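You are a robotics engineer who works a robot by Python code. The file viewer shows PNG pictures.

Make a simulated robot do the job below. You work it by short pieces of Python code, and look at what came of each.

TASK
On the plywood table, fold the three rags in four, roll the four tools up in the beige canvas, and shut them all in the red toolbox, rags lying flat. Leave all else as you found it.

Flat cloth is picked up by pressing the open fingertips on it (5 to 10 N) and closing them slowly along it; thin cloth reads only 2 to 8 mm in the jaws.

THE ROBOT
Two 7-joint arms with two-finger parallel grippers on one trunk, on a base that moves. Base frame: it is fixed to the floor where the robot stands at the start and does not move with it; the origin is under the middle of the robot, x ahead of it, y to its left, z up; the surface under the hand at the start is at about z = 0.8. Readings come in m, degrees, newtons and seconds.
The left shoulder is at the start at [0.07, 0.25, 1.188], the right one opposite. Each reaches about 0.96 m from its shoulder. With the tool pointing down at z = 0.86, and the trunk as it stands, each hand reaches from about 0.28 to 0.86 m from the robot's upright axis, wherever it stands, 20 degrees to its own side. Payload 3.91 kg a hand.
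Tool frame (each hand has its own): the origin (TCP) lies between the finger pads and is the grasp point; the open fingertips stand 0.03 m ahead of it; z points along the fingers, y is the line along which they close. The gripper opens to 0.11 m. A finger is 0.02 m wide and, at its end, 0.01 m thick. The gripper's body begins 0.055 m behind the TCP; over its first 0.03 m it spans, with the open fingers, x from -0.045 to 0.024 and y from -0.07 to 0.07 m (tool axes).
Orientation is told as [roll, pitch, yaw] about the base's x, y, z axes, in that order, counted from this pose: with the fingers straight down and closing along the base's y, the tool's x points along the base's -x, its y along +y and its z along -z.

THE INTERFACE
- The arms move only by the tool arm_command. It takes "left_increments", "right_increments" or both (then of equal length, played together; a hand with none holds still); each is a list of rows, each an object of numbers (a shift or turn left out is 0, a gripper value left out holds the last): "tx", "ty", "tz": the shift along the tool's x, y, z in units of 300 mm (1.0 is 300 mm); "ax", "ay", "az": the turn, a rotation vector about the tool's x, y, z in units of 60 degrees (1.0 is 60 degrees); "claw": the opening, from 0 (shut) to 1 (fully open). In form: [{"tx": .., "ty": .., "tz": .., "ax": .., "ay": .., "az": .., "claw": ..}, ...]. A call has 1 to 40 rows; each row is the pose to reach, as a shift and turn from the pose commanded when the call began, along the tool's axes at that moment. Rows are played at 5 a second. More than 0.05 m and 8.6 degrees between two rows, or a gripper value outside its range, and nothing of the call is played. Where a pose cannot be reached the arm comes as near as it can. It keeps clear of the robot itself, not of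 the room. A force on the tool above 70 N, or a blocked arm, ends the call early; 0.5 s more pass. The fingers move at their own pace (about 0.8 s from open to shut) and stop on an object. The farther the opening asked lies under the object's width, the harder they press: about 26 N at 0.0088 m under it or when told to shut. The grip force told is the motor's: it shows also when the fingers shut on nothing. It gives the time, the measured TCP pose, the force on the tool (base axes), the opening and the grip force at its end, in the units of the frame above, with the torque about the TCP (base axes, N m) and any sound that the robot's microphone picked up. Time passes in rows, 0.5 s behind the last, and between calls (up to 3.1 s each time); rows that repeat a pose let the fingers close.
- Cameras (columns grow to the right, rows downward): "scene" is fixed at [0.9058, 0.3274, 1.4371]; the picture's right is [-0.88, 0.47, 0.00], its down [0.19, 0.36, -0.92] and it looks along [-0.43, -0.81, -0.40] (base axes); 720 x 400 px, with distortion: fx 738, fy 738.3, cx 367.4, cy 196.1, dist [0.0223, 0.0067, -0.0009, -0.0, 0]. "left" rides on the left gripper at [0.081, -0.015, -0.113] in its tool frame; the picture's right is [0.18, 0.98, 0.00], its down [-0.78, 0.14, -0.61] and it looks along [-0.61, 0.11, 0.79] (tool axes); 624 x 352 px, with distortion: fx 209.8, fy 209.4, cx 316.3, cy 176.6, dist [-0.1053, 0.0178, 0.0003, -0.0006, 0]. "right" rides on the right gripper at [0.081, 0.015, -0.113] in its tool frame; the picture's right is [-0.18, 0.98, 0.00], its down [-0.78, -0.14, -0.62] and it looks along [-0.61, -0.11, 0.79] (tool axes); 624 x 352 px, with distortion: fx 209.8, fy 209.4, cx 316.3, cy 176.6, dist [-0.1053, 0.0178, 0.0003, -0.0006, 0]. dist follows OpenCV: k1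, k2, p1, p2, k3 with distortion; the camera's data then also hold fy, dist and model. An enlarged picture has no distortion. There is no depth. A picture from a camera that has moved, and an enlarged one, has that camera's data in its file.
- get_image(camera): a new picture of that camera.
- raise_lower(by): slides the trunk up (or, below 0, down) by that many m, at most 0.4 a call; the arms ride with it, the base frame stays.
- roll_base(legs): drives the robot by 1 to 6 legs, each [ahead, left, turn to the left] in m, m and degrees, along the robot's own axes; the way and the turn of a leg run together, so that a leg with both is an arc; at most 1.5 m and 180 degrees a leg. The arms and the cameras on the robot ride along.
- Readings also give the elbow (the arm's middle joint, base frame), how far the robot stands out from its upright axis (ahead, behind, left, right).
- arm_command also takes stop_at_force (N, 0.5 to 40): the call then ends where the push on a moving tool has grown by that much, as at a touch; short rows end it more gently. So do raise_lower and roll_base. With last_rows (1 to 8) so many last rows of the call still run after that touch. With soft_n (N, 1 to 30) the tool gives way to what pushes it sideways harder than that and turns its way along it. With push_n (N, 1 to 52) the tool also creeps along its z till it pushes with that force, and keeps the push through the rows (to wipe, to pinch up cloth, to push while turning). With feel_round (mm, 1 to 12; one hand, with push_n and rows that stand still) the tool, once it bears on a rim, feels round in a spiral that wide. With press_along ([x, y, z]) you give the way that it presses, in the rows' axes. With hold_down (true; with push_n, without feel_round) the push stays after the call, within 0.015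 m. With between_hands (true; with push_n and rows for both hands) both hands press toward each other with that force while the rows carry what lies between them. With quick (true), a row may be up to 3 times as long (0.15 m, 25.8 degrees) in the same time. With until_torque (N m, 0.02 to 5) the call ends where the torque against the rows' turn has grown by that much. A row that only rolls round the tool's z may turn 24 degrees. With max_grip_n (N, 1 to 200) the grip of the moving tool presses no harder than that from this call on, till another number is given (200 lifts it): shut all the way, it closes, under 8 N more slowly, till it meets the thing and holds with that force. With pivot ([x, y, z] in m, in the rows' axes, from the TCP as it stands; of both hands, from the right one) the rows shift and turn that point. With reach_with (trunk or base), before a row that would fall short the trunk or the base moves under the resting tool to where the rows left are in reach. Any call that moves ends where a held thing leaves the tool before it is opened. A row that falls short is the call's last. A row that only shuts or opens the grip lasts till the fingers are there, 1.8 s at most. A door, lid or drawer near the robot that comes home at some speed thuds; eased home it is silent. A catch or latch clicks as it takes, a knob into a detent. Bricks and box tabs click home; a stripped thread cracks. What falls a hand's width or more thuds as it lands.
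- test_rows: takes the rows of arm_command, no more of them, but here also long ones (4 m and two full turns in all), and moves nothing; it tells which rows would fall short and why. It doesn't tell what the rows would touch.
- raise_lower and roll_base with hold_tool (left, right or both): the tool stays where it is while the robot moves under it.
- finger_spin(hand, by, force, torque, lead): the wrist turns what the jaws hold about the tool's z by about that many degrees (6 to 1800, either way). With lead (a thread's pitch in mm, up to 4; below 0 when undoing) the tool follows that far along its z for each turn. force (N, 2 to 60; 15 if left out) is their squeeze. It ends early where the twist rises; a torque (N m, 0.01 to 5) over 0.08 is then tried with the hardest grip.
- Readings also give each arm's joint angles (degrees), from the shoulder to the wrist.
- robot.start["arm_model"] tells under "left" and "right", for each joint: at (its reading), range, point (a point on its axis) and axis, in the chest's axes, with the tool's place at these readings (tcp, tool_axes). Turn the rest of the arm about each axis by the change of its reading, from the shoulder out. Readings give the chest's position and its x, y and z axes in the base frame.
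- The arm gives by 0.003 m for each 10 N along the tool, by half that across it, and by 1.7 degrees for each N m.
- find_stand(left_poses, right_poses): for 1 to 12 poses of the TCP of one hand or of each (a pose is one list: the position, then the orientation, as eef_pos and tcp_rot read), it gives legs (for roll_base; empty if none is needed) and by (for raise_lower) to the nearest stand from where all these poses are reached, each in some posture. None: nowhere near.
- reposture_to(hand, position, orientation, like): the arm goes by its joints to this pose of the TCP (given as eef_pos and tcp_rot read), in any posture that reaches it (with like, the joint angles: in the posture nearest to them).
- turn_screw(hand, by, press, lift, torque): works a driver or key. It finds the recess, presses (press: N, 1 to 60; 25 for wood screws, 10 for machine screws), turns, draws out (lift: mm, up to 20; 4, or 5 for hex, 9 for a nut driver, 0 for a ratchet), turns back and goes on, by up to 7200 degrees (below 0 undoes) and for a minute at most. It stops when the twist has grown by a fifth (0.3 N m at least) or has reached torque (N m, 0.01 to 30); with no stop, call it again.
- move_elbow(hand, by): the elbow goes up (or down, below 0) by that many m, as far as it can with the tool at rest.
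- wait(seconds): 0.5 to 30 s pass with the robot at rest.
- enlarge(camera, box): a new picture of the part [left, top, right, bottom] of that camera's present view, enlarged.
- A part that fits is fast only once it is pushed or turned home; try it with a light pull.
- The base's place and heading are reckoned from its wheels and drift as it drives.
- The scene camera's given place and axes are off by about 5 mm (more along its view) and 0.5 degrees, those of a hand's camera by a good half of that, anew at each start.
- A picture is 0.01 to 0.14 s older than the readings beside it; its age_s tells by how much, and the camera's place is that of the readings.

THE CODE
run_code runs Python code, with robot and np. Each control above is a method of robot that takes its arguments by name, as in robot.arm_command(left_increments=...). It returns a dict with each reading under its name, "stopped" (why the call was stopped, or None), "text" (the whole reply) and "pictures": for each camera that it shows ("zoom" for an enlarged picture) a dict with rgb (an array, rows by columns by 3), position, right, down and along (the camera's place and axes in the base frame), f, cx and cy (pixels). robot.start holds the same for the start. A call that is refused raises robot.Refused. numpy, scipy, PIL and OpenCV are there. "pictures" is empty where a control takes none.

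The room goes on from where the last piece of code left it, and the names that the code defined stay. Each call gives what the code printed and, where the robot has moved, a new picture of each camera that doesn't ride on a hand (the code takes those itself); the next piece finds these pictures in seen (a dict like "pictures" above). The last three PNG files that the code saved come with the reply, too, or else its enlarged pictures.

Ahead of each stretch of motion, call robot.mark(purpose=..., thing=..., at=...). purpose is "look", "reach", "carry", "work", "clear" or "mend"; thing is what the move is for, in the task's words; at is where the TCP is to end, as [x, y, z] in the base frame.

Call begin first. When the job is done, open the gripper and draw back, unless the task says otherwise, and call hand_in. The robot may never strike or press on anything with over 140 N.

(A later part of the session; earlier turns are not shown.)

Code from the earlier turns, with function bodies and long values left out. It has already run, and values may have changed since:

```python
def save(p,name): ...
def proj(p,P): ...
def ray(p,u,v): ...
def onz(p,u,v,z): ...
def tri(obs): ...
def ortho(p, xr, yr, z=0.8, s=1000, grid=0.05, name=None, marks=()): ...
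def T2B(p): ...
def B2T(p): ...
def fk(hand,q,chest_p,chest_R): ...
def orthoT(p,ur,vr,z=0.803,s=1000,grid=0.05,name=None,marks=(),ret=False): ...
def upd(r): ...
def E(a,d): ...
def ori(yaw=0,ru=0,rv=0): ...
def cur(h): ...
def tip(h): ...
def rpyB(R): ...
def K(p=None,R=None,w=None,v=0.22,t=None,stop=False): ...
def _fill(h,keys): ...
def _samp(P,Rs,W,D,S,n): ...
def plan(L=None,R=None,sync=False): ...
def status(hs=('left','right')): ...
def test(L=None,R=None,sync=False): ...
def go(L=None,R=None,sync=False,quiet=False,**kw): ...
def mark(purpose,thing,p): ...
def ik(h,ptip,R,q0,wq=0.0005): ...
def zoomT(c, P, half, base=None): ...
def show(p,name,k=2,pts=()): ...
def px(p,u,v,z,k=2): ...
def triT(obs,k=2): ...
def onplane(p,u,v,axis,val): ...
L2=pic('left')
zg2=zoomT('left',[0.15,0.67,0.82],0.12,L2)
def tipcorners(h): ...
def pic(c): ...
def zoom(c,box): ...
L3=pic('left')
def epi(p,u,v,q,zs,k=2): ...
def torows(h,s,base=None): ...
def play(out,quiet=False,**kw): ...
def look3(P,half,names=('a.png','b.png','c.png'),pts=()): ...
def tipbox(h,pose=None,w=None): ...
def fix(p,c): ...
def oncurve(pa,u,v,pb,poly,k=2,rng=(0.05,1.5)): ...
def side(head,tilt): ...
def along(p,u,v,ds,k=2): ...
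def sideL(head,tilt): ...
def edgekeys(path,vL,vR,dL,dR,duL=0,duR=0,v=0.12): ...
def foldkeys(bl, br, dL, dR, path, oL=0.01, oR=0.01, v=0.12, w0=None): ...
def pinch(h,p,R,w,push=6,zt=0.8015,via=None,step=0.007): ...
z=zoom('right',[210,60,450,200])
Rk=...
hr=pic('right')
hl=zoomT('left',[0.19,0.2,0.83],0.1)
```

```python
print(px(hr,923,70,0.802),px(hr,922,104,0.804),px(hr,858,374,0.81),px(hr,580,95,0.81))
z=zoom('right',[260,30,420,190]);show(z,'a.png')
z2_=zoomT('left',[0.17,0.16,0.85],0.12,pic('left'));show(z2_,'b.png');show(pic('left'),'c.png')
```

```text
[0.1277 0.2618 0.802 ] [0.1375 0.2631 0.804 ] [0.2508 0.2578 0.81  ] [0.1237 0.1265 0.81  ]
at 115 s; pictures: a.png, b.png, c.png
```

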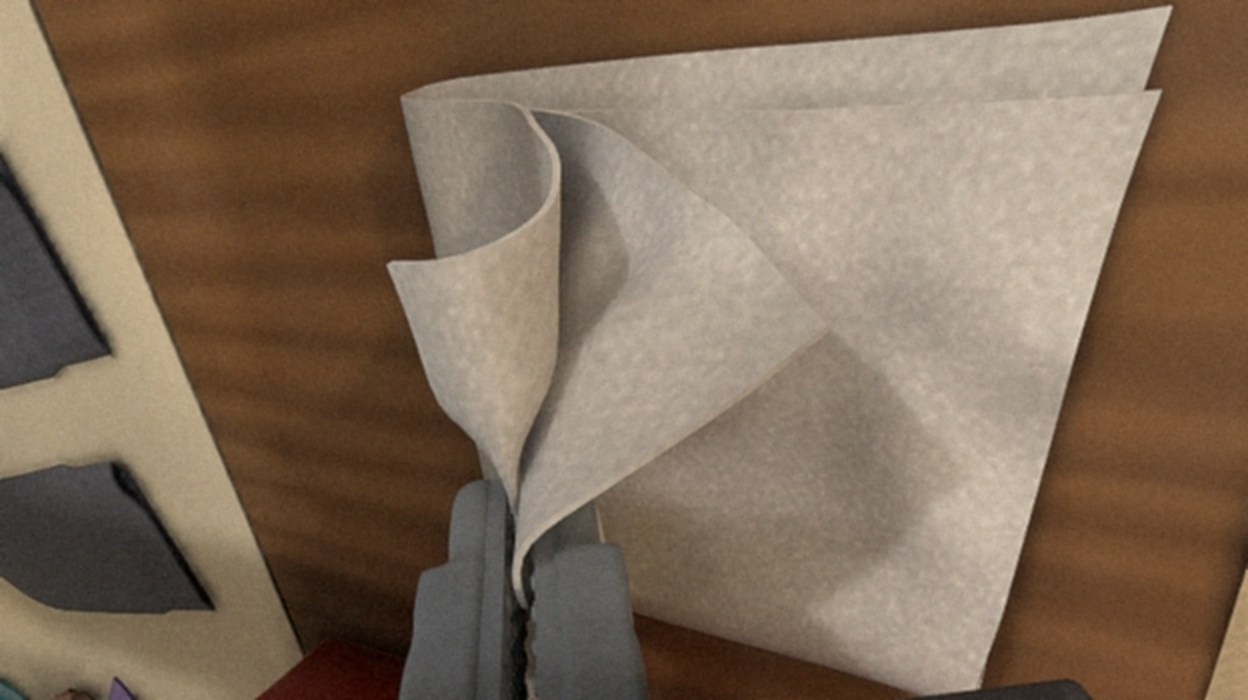

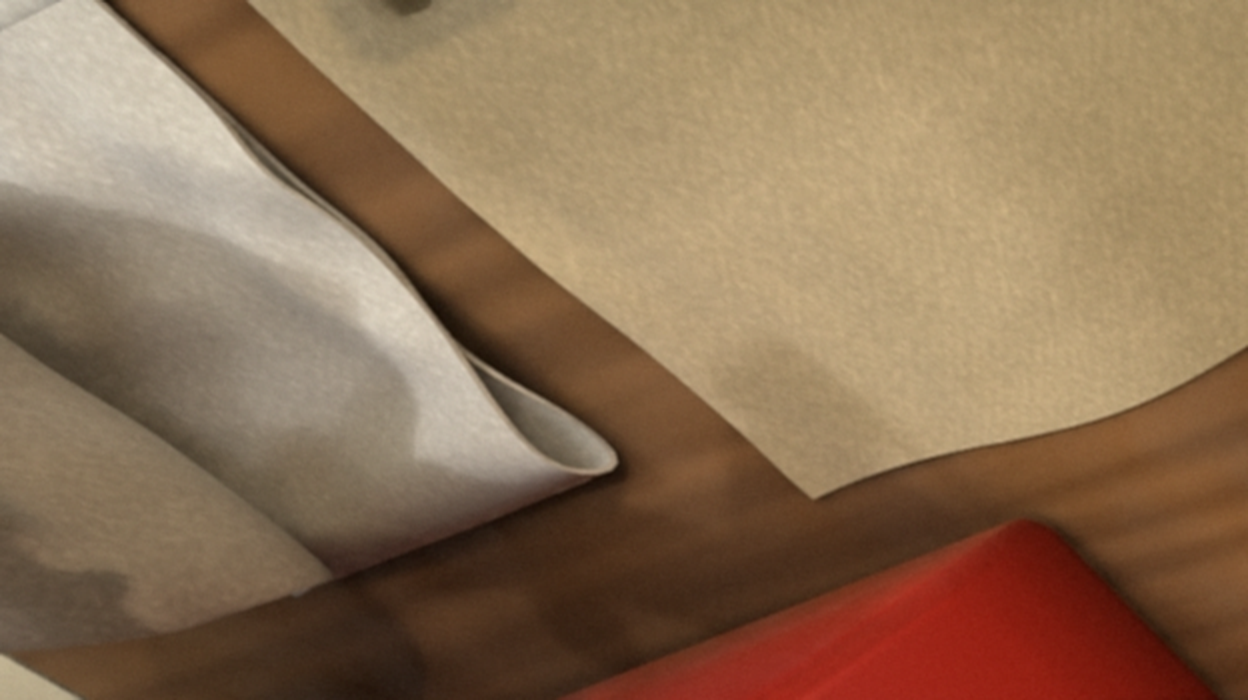

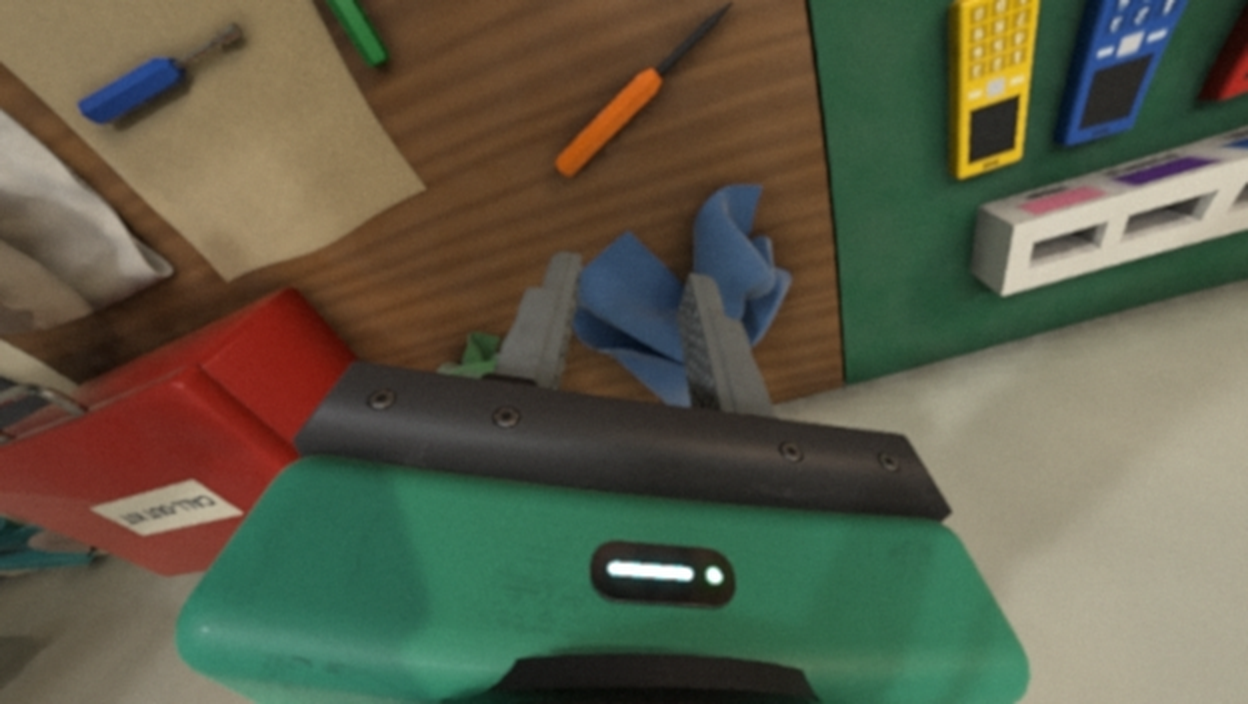

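```python
go(R=[K([0.192,0.222,0.852],ori(0,-45),v=0.1),K([0.192,0.238,0.838],v=0.08),K([0.192,0.238,0.823],v=0.06)])
z=zoom('right',[230,30,430,200]);show(z,'a.png')
```

```text
t 117.2 rows 6
right tip [0.1923 0.2376 0.8235] z [ 0.   -0.71 -0.7 ] x [-1.   -0.   -0.01] w 0.0032 g 26.1 F [-0.2 -0.6  0.3] q [90.3, 4.6, -121.4, 86.9, 85.3, -103.3, 82.4]
at 117 s; pictures: scene, a.png
```

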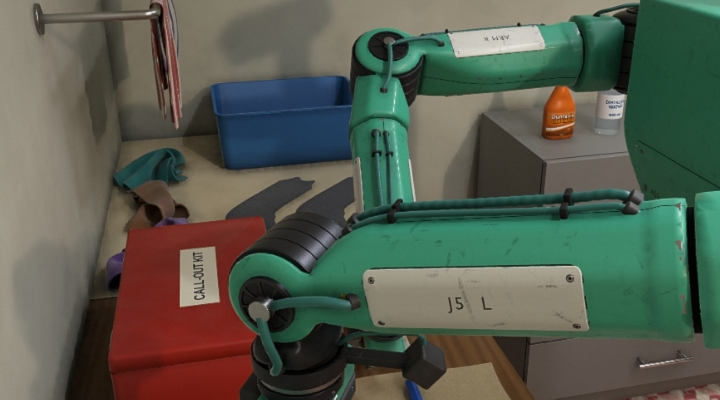

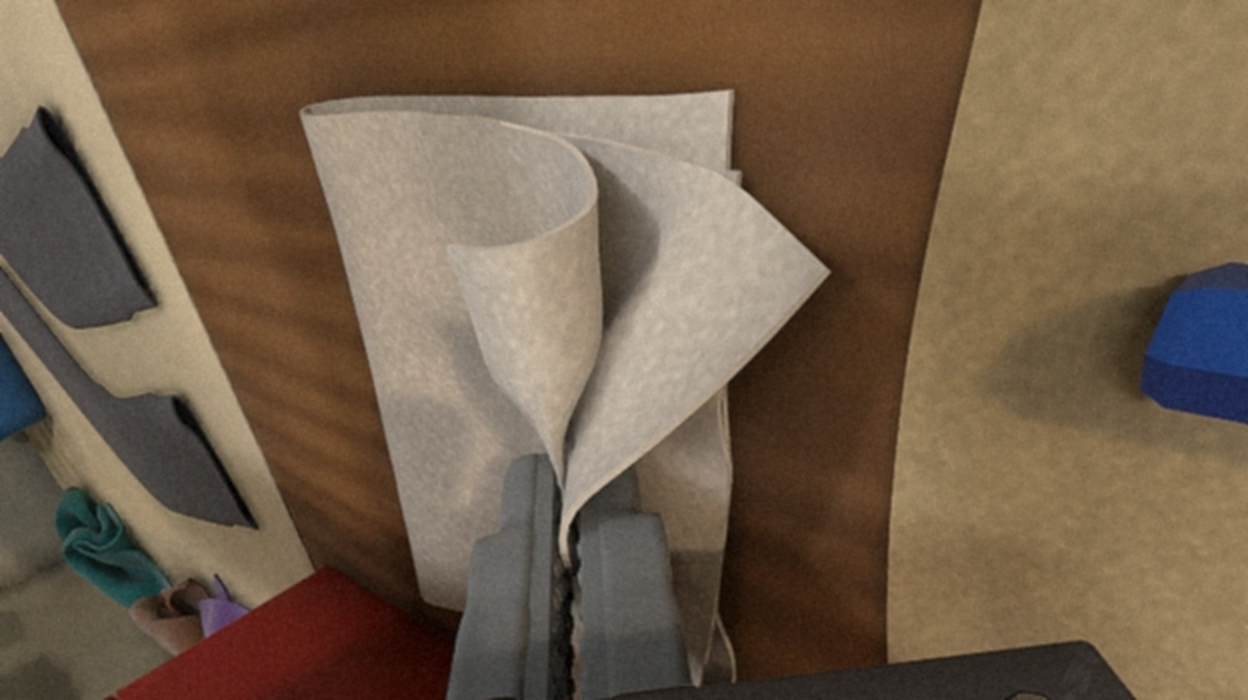

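```python
mark('clear','grey rag',[0.18,0.22,0.88])
go(R=[K([0.191,0.233,0.821],w=0.014,t=0.4,stop=True),K([0.19,0.272,0.84],v=0.08),K([0.18,0.255,0.885],ori(0,-22),v=0.12),K([0.17,0.21,0.89],ori(0,0),v=0.12)])
hr=pic('right');z=zoom('right',[220,20,440,190]);show(z,'a.png')
orthoT([hr,z],(0.08,0.3),(0.08,0.32),s=3500,z=0.808,name='b.png',grid=0.025)
```

```text
t 120.9 rows 13
right tip [0.1703 0.2093 0.8893] z [-0.  0. -1.] x [-1. -0.  0.] w 0.0143 g 0.1 F [-0.2 -0.3  0.2] q [91.8, 38.0, -103.4, 111.6, 86.8, -77.8, 73.3]
at 121 s; pictures: scene, a.png, b.png
```

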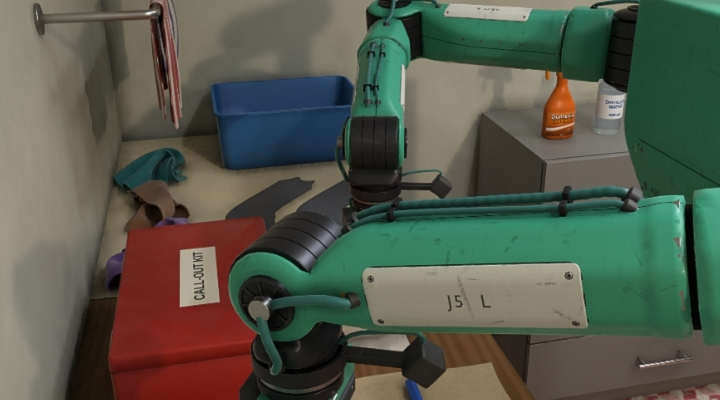

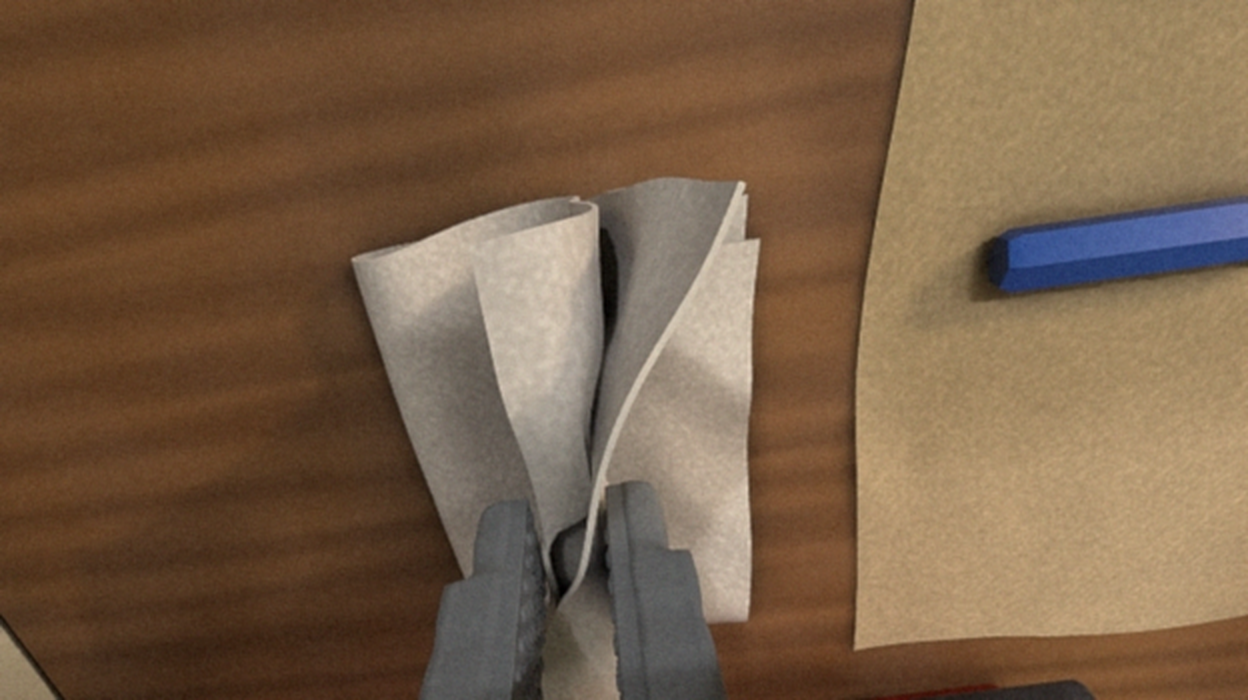

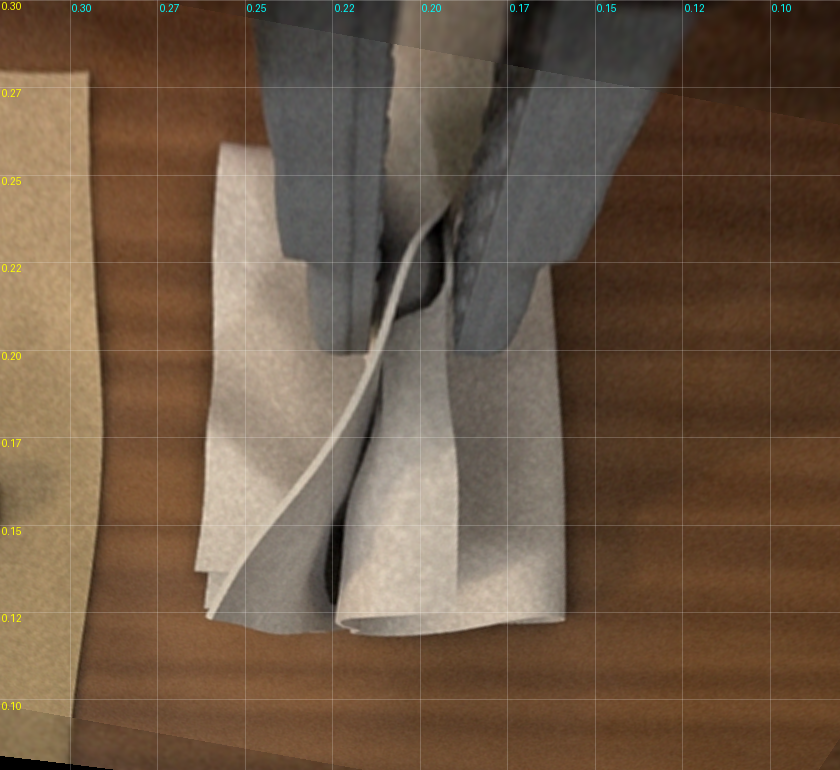

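```python
z=zoom('right',[280,120,360,200]);show(z,'a.png')
z=zoom('left',[0,60,130,230]);show(z,'b.png')
z=zoom('scene',[330,300,450,390]);show(z,'c.png')
```

```text
at 121 s; pictures: a.png, b.png, c.png
```

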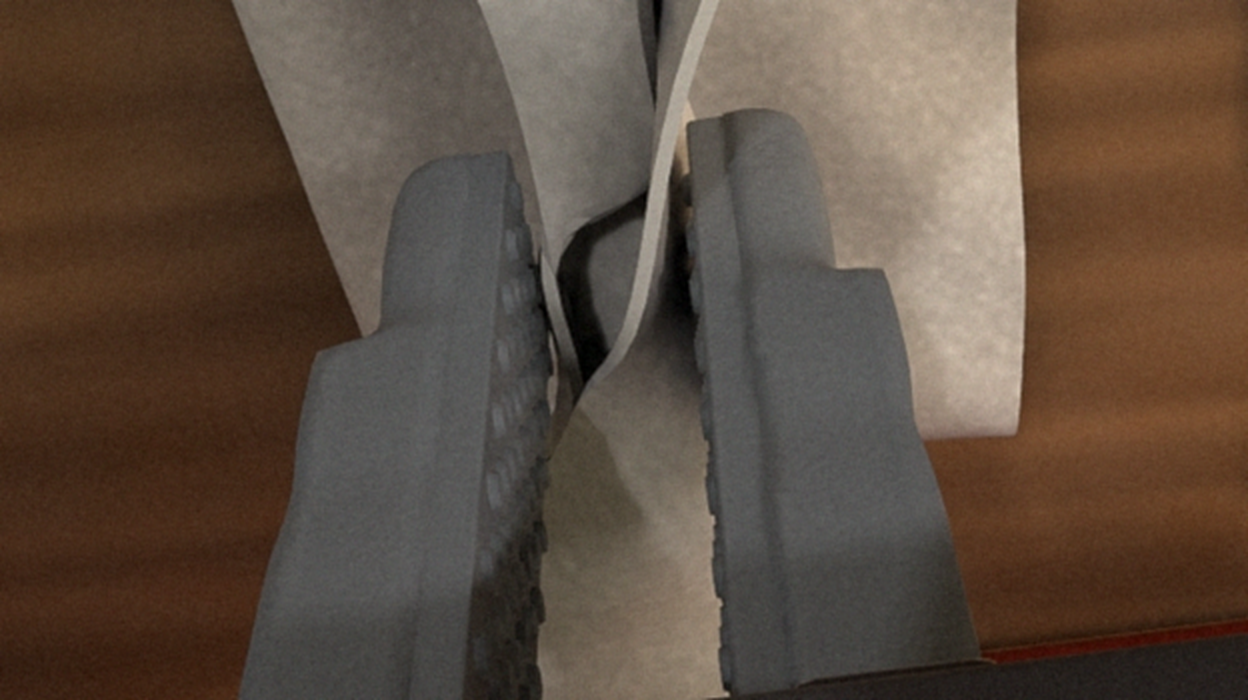

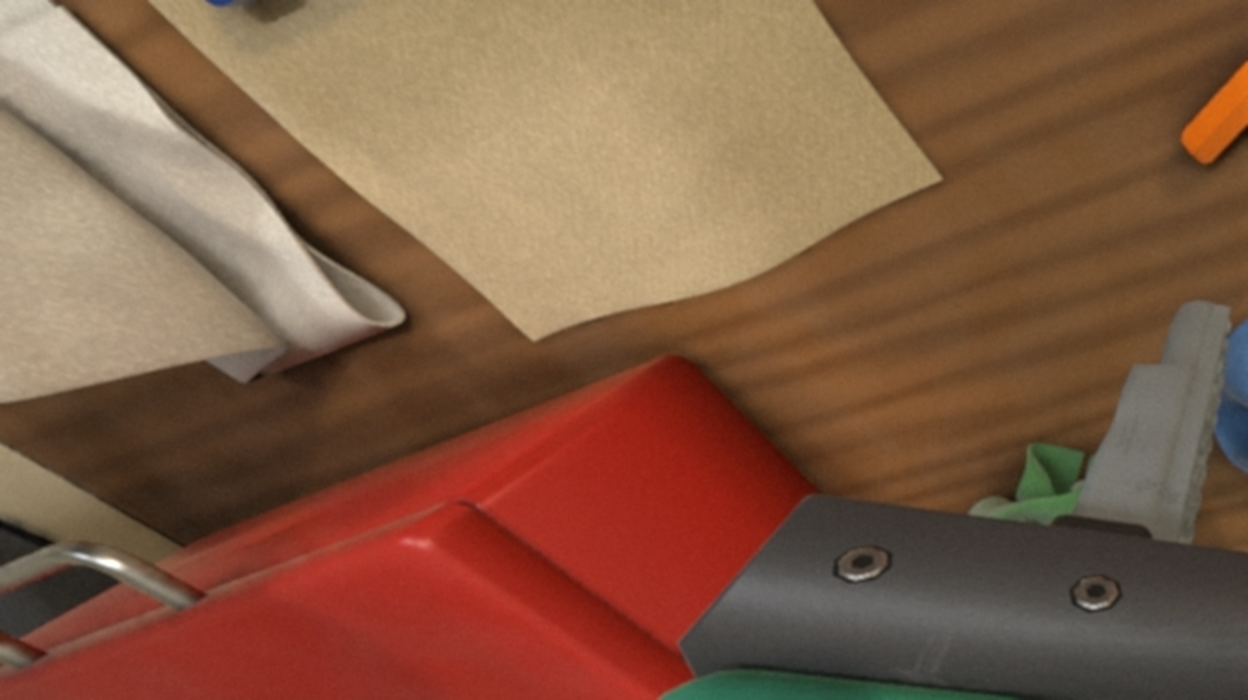

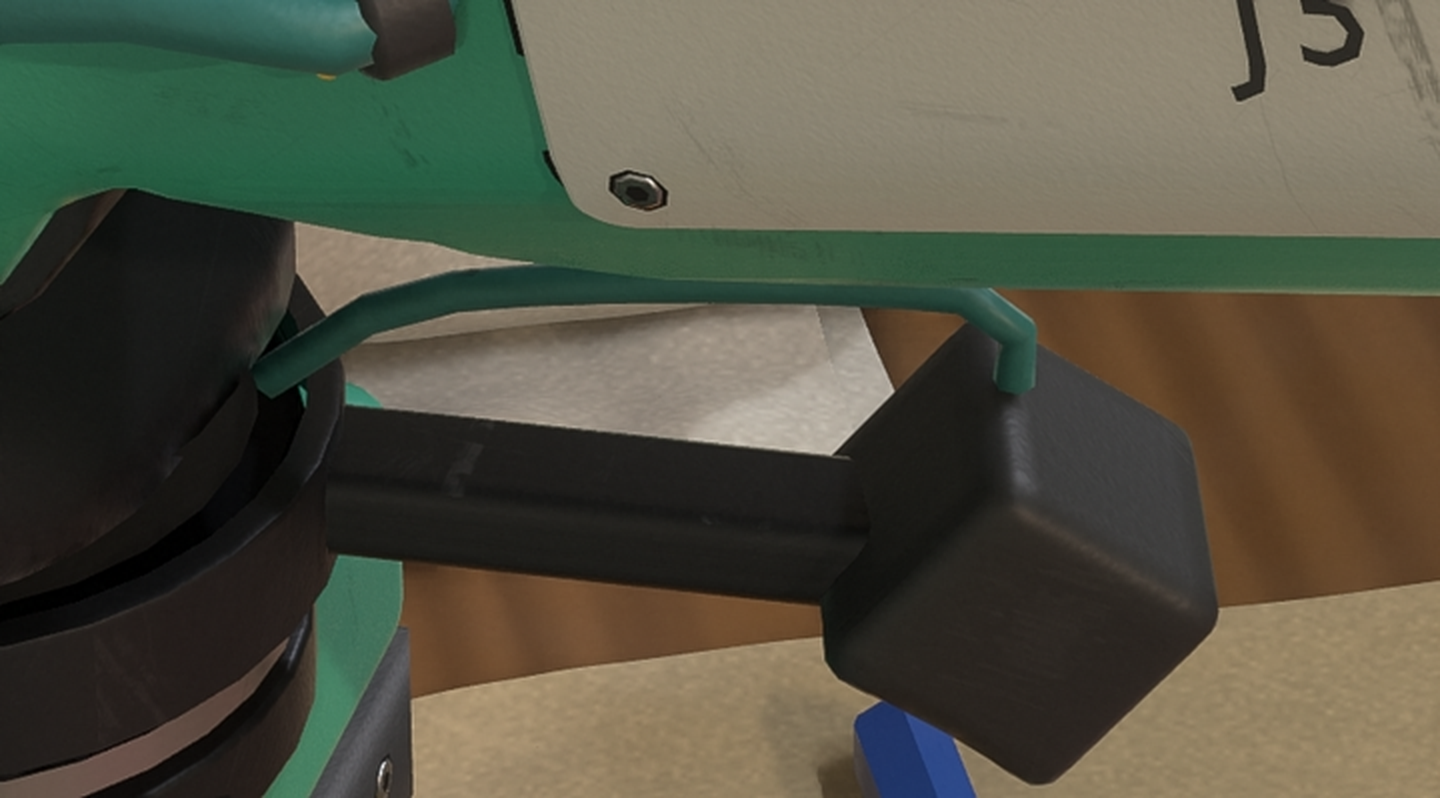

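```python
mark('mend','grey rag, second fold',[0.19,0.232,0.822])
go(R=[K(w=0.0,t=0.4,stop=True),K([0.18,0.165,0.902],ori(0,3),v=0.1),K([0.188,0.122,0.902],ori(0,5),v=0.1)])
hr=pic('right');z=zoom('right',[220,20,440,190]);show(z,'a.png')
```

```text
t 123.6 rows 8
right tip [0.1871 0.1223 0.9019] z [-0.    0.09 -1.  ] x [-1. -0.  0.] w 0.003 g 25.9 F [-0.4  0.2  0. ] q [92.4, 51.2, -102.1, 111.3, 90.0, -75.6, 59.1]
at 124 s; pictures: scene, a.png
```

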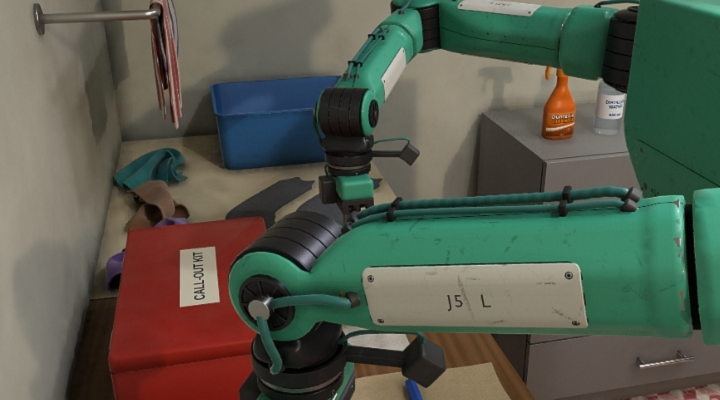

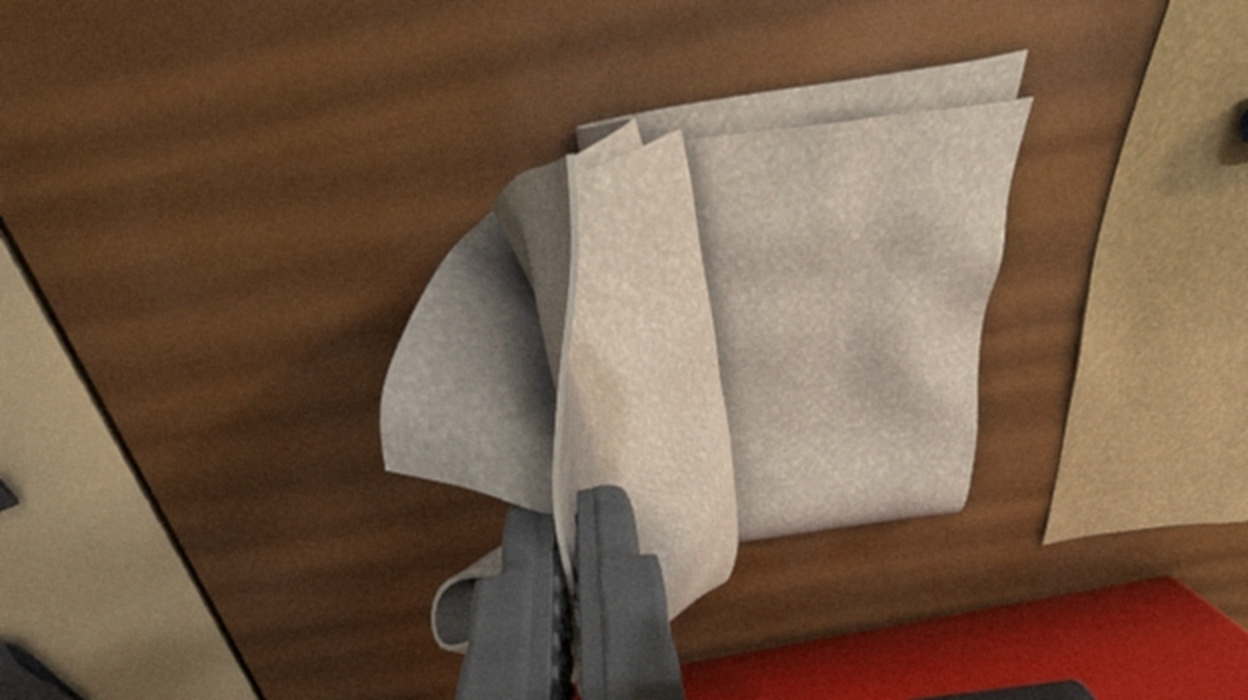

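```python
go(R=[K([0.188,0.075,0.935],ori(0,15),v=0.1)])
hr=pic('right');z=zoom('right',[220,20,460,190]);show(z,'a.png')
z=zoom('scene',[290,170,450,380]);show(z,'b.png')
```

```text
t 125.5 rows 4
right tip [0.1886 0.0742 0.9349] z [ 0.    0.26 -0.97] x [-1.    0.01  0.  ] w 0.003 g 26.4 F [-0.4 -0.1 -0.1] q [92.5, 61.7, -98.3, 110.2, 99.2, -72.4, 46.3]
at 126 s; pictures: scene, a.png, b.png
```

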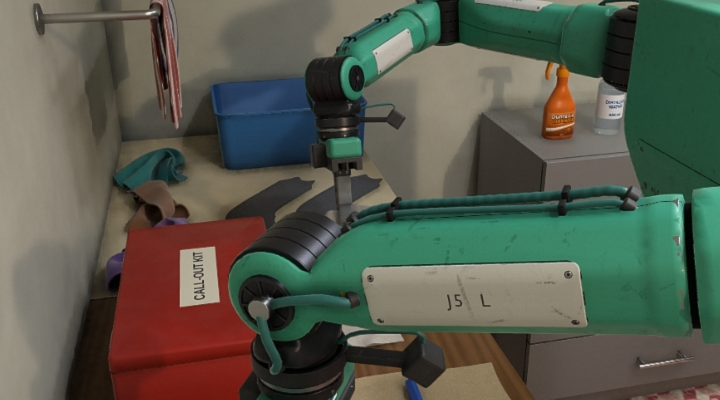

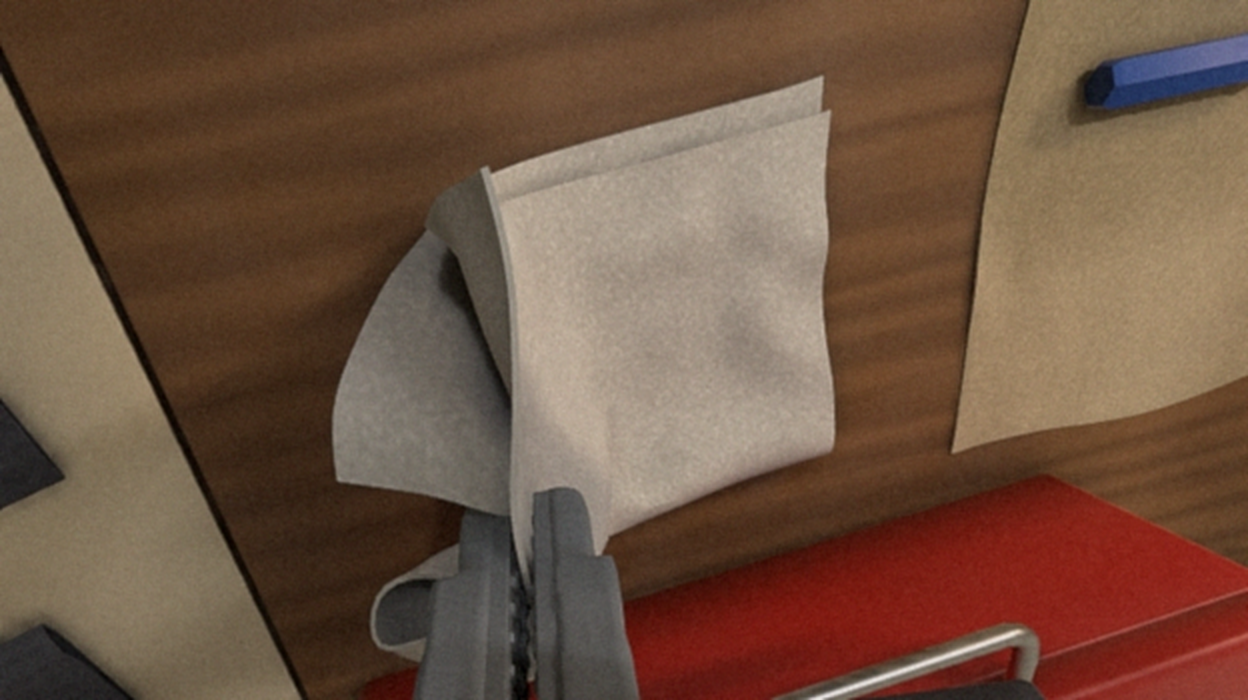

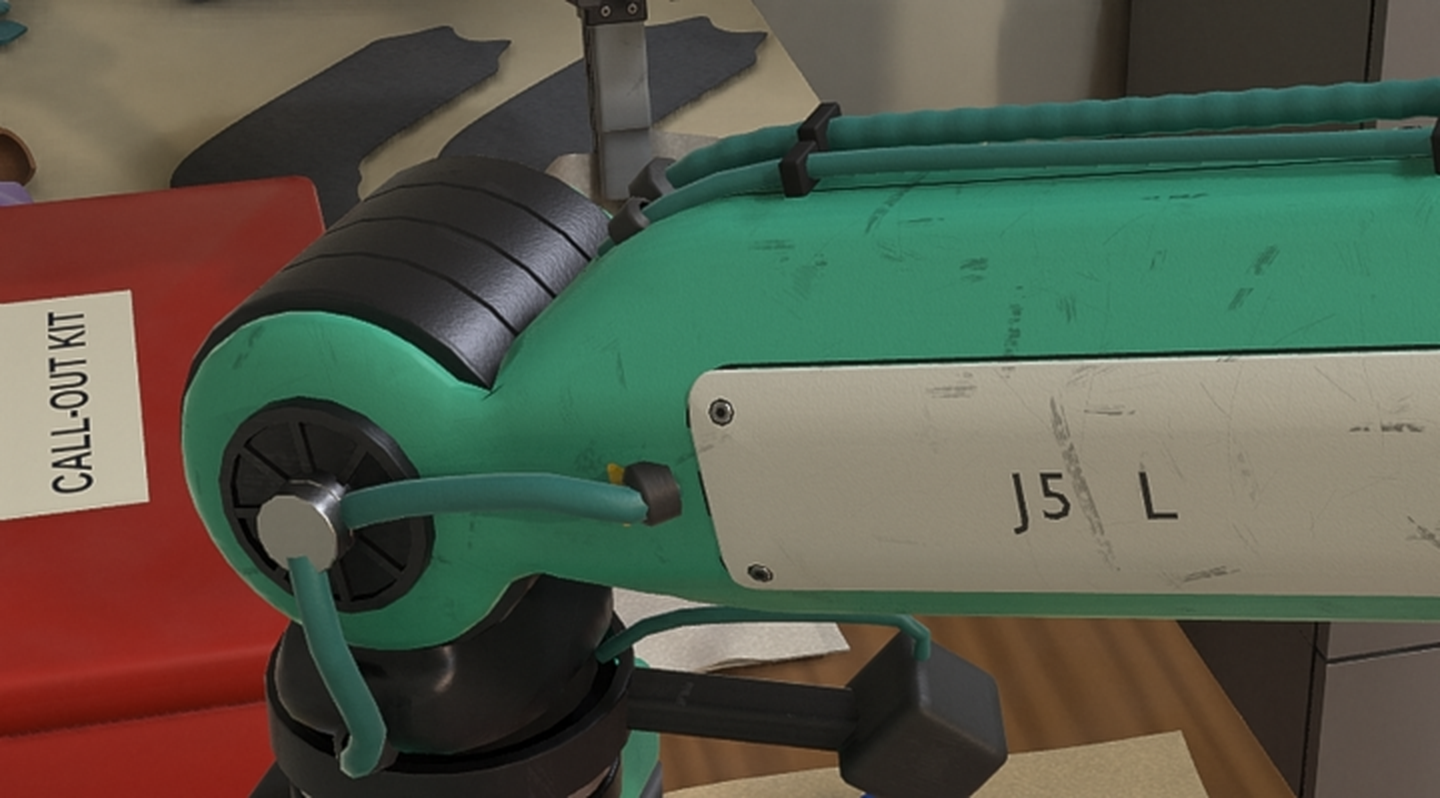

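```python
z=zoom('right',[220,20,460,190]);a_=px(z,822,76,0.802);b_=px(z,833,450,0.808);print(a_,b_)
vL=(a_[1]+b_[1])/2;uM=0.19
Rk=[K([uM,vL-0.135,0.903],ori(0,-2),v=0.1),K([uM,vL-0.085,0.878],ori(0,-28),v=0.1),K([uM,vL-0.04,0.85],ori(0,-45),v=0.1),K([uM,vL-0.026,0.826],v=0.07)]
go(R=Rk)
z=zoom('right',[230,30,430,200]);show(z,'a.png')
```

```text
[0.1318 0.2211 0.802 ] [0.2618 0.2302 0.808 ]
t 128.6 rows 13
right tip [0.1893 0.2004 0.8264] z [ 0.   -0.71 -0.71] x [-1.  0. -0.] w 0.003 g 26.3 F [-0.2 -0.8  0.1] q [91.6, 9.8, -121.5, 91.8, 83.8, -103.4, 82.3]
at 129 s; pictures: scene, a.png
```

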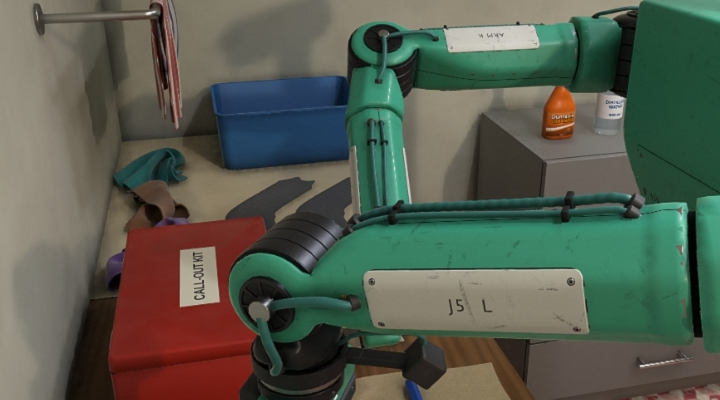

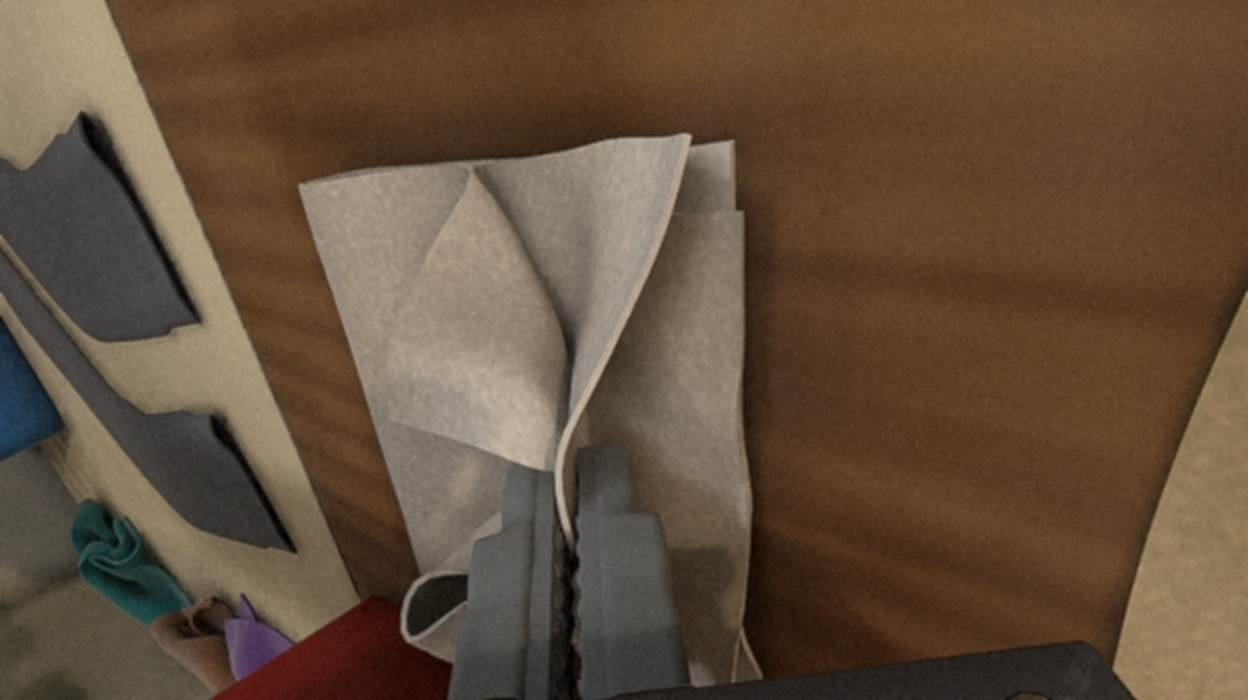

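```python
mark('clear','grey rag',[0.18,0.18,0.88])
t0=tip('right')
go(R=[K(t0+[0,0,0.005],w=0.036,t=0.6,stop=True),K(t0+[0,0.03,0.012],v=0.07)])
z=zoom('right',[230,30,430,200]);show(z,'a.png')
```

```text
t 130.3 rows 6
right tip [0.1893 0.2307 0.8377] z [-0.   -0.71 -0.7 ] x [-1.  0.  0.] w 0.0355 g 0.0 F [-0.1 -0.8  0.3] q [91.4, 6.6, -119.4, 89.5, 85.5, -105.5, 82.6]
at 131 s; pictures: scene, a.png
```

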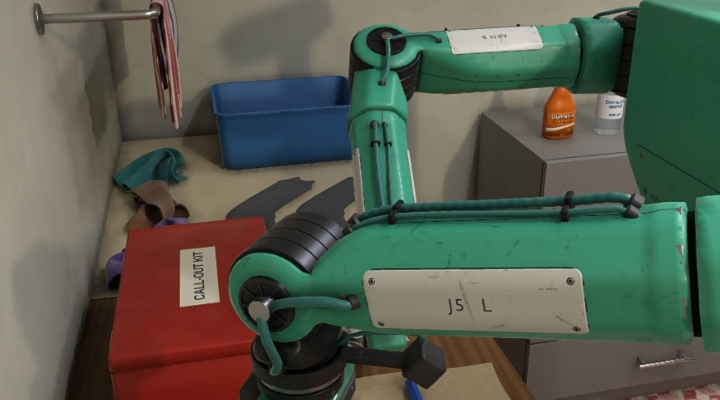

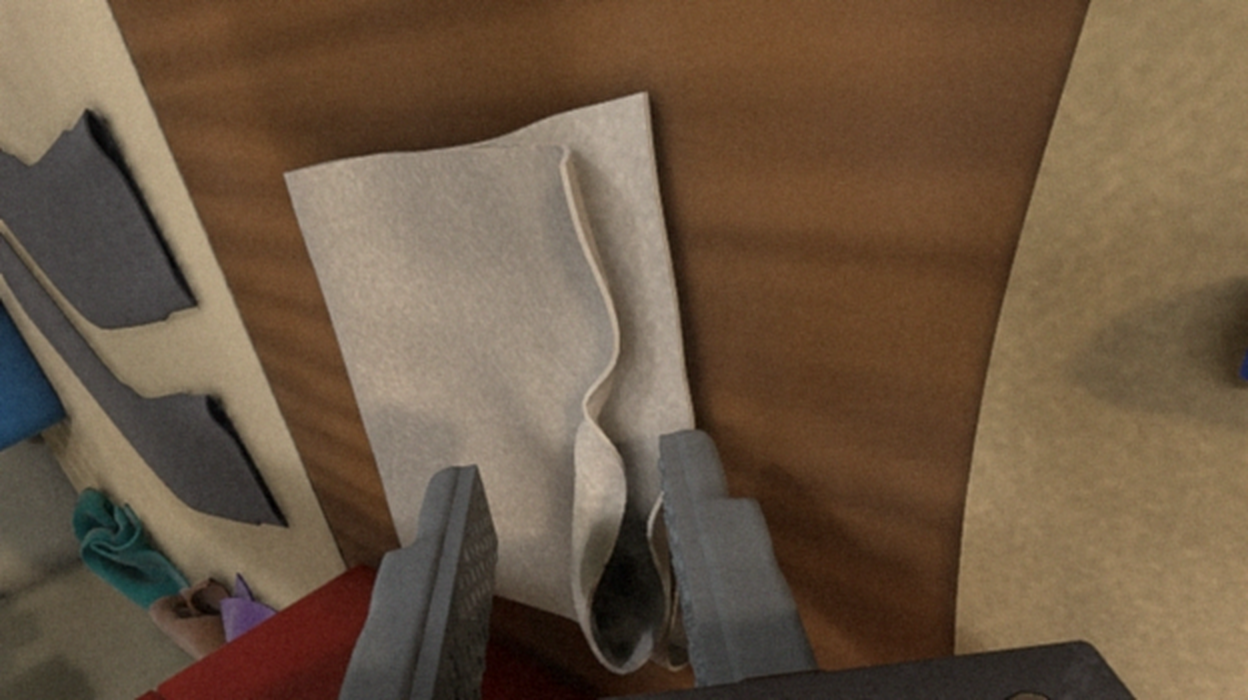

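```python
go(R=[K([0.18,0.25,0.865],ori(0,-35),v=0.12),K([0.16,0.21,0.90],ori(0,0),v=0.12)])
hr=pic('right');z=zoom('right',[200,20,420,190]);show(z,'a.png')
orthoT([hr,z],(0.08,0.3),(0.05,0.3),s=3500,z=0.808,name='b.png',grid=0.025)
```

```text
t 132.5 rows 8
right tip [0.1591 0.2093 0.9007] z [ 0.01  0.01 -1.  ] x [-1.   -0.01 -0.01] w 0.0355 g 0.1 F [-0.6 -0.2  0.1] q [93.1, 39.0, -102.2, 114.6, 87.2, -79.2, 74.9]
at 133 s; pictures: scene, a.png, b.png
```

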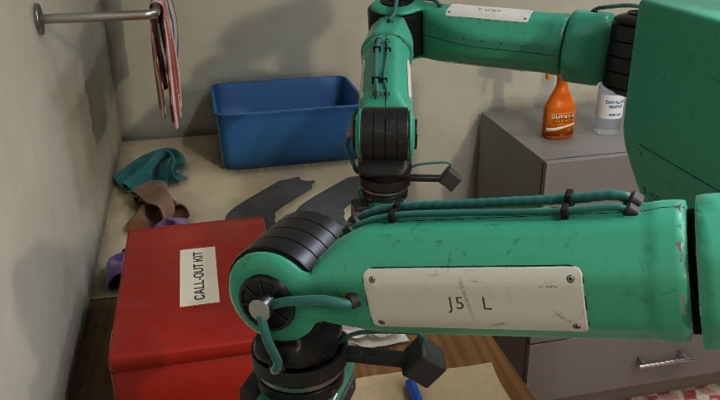

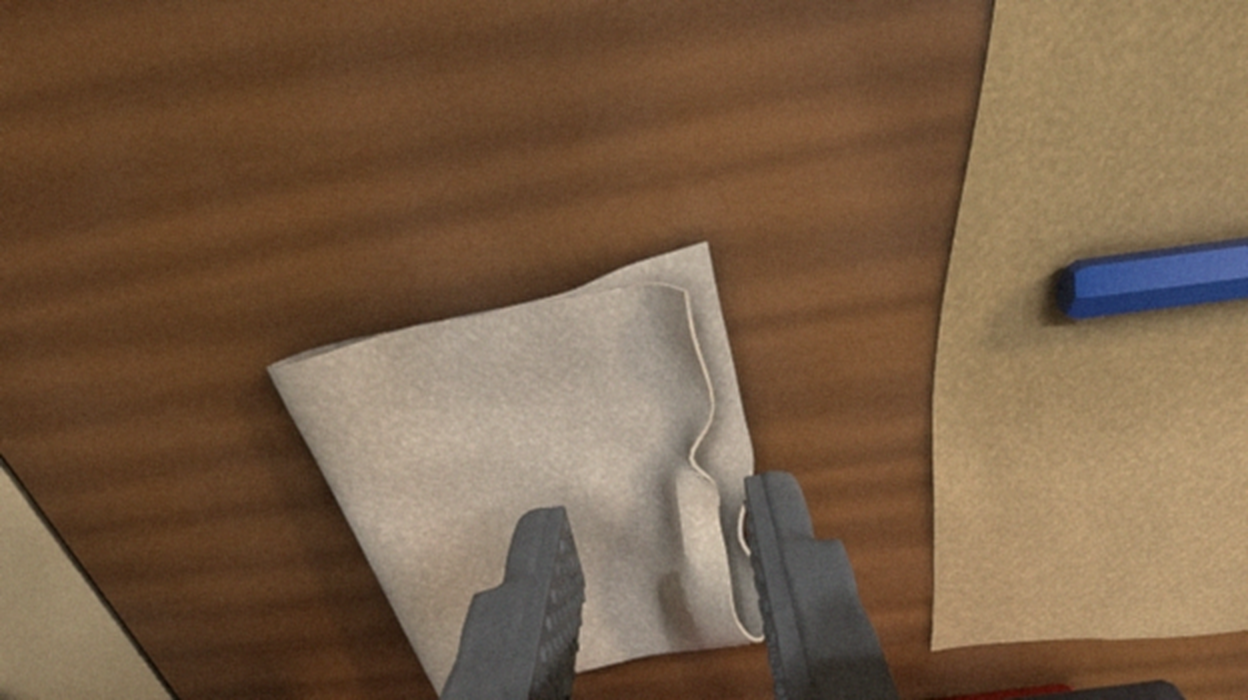

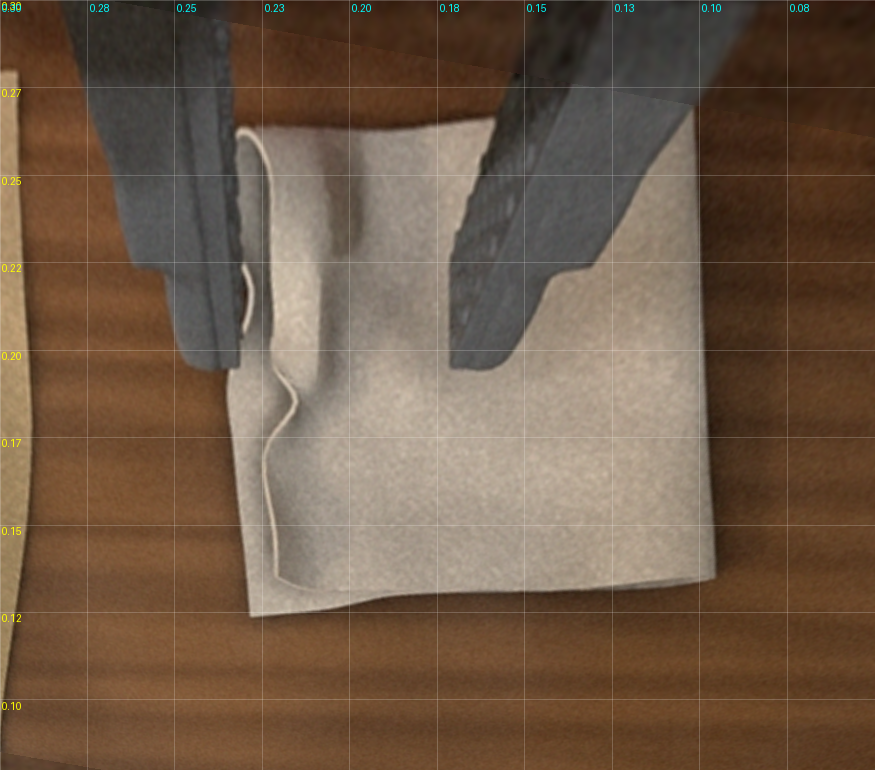

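```python
hl=pic('left');zo=zoomT('left',[0.285,0.68,0.808],0.08,hl);fix(L3,'left')
orthoT([hl,zo],(0.1,0.45),(0.28,0.8),s=2300,z=0.808,name='a.png',grid=0.025)
orthoT([L2,zg2],(0.0,0.33),(0.28,0.8),s=2300,z=0.808,name='b.png',grid=0.025)
hr=pic('right');orthoT([hr,zoomT('right',[0.15,0.42,0.805],0.13,hr)],(0.0,0.33),(0.25,0.65),s=2300,z=0.809,name='c.png',grid=0.025)
```

```text
at 133 s; pictures: a.png, b.png, c.png
```

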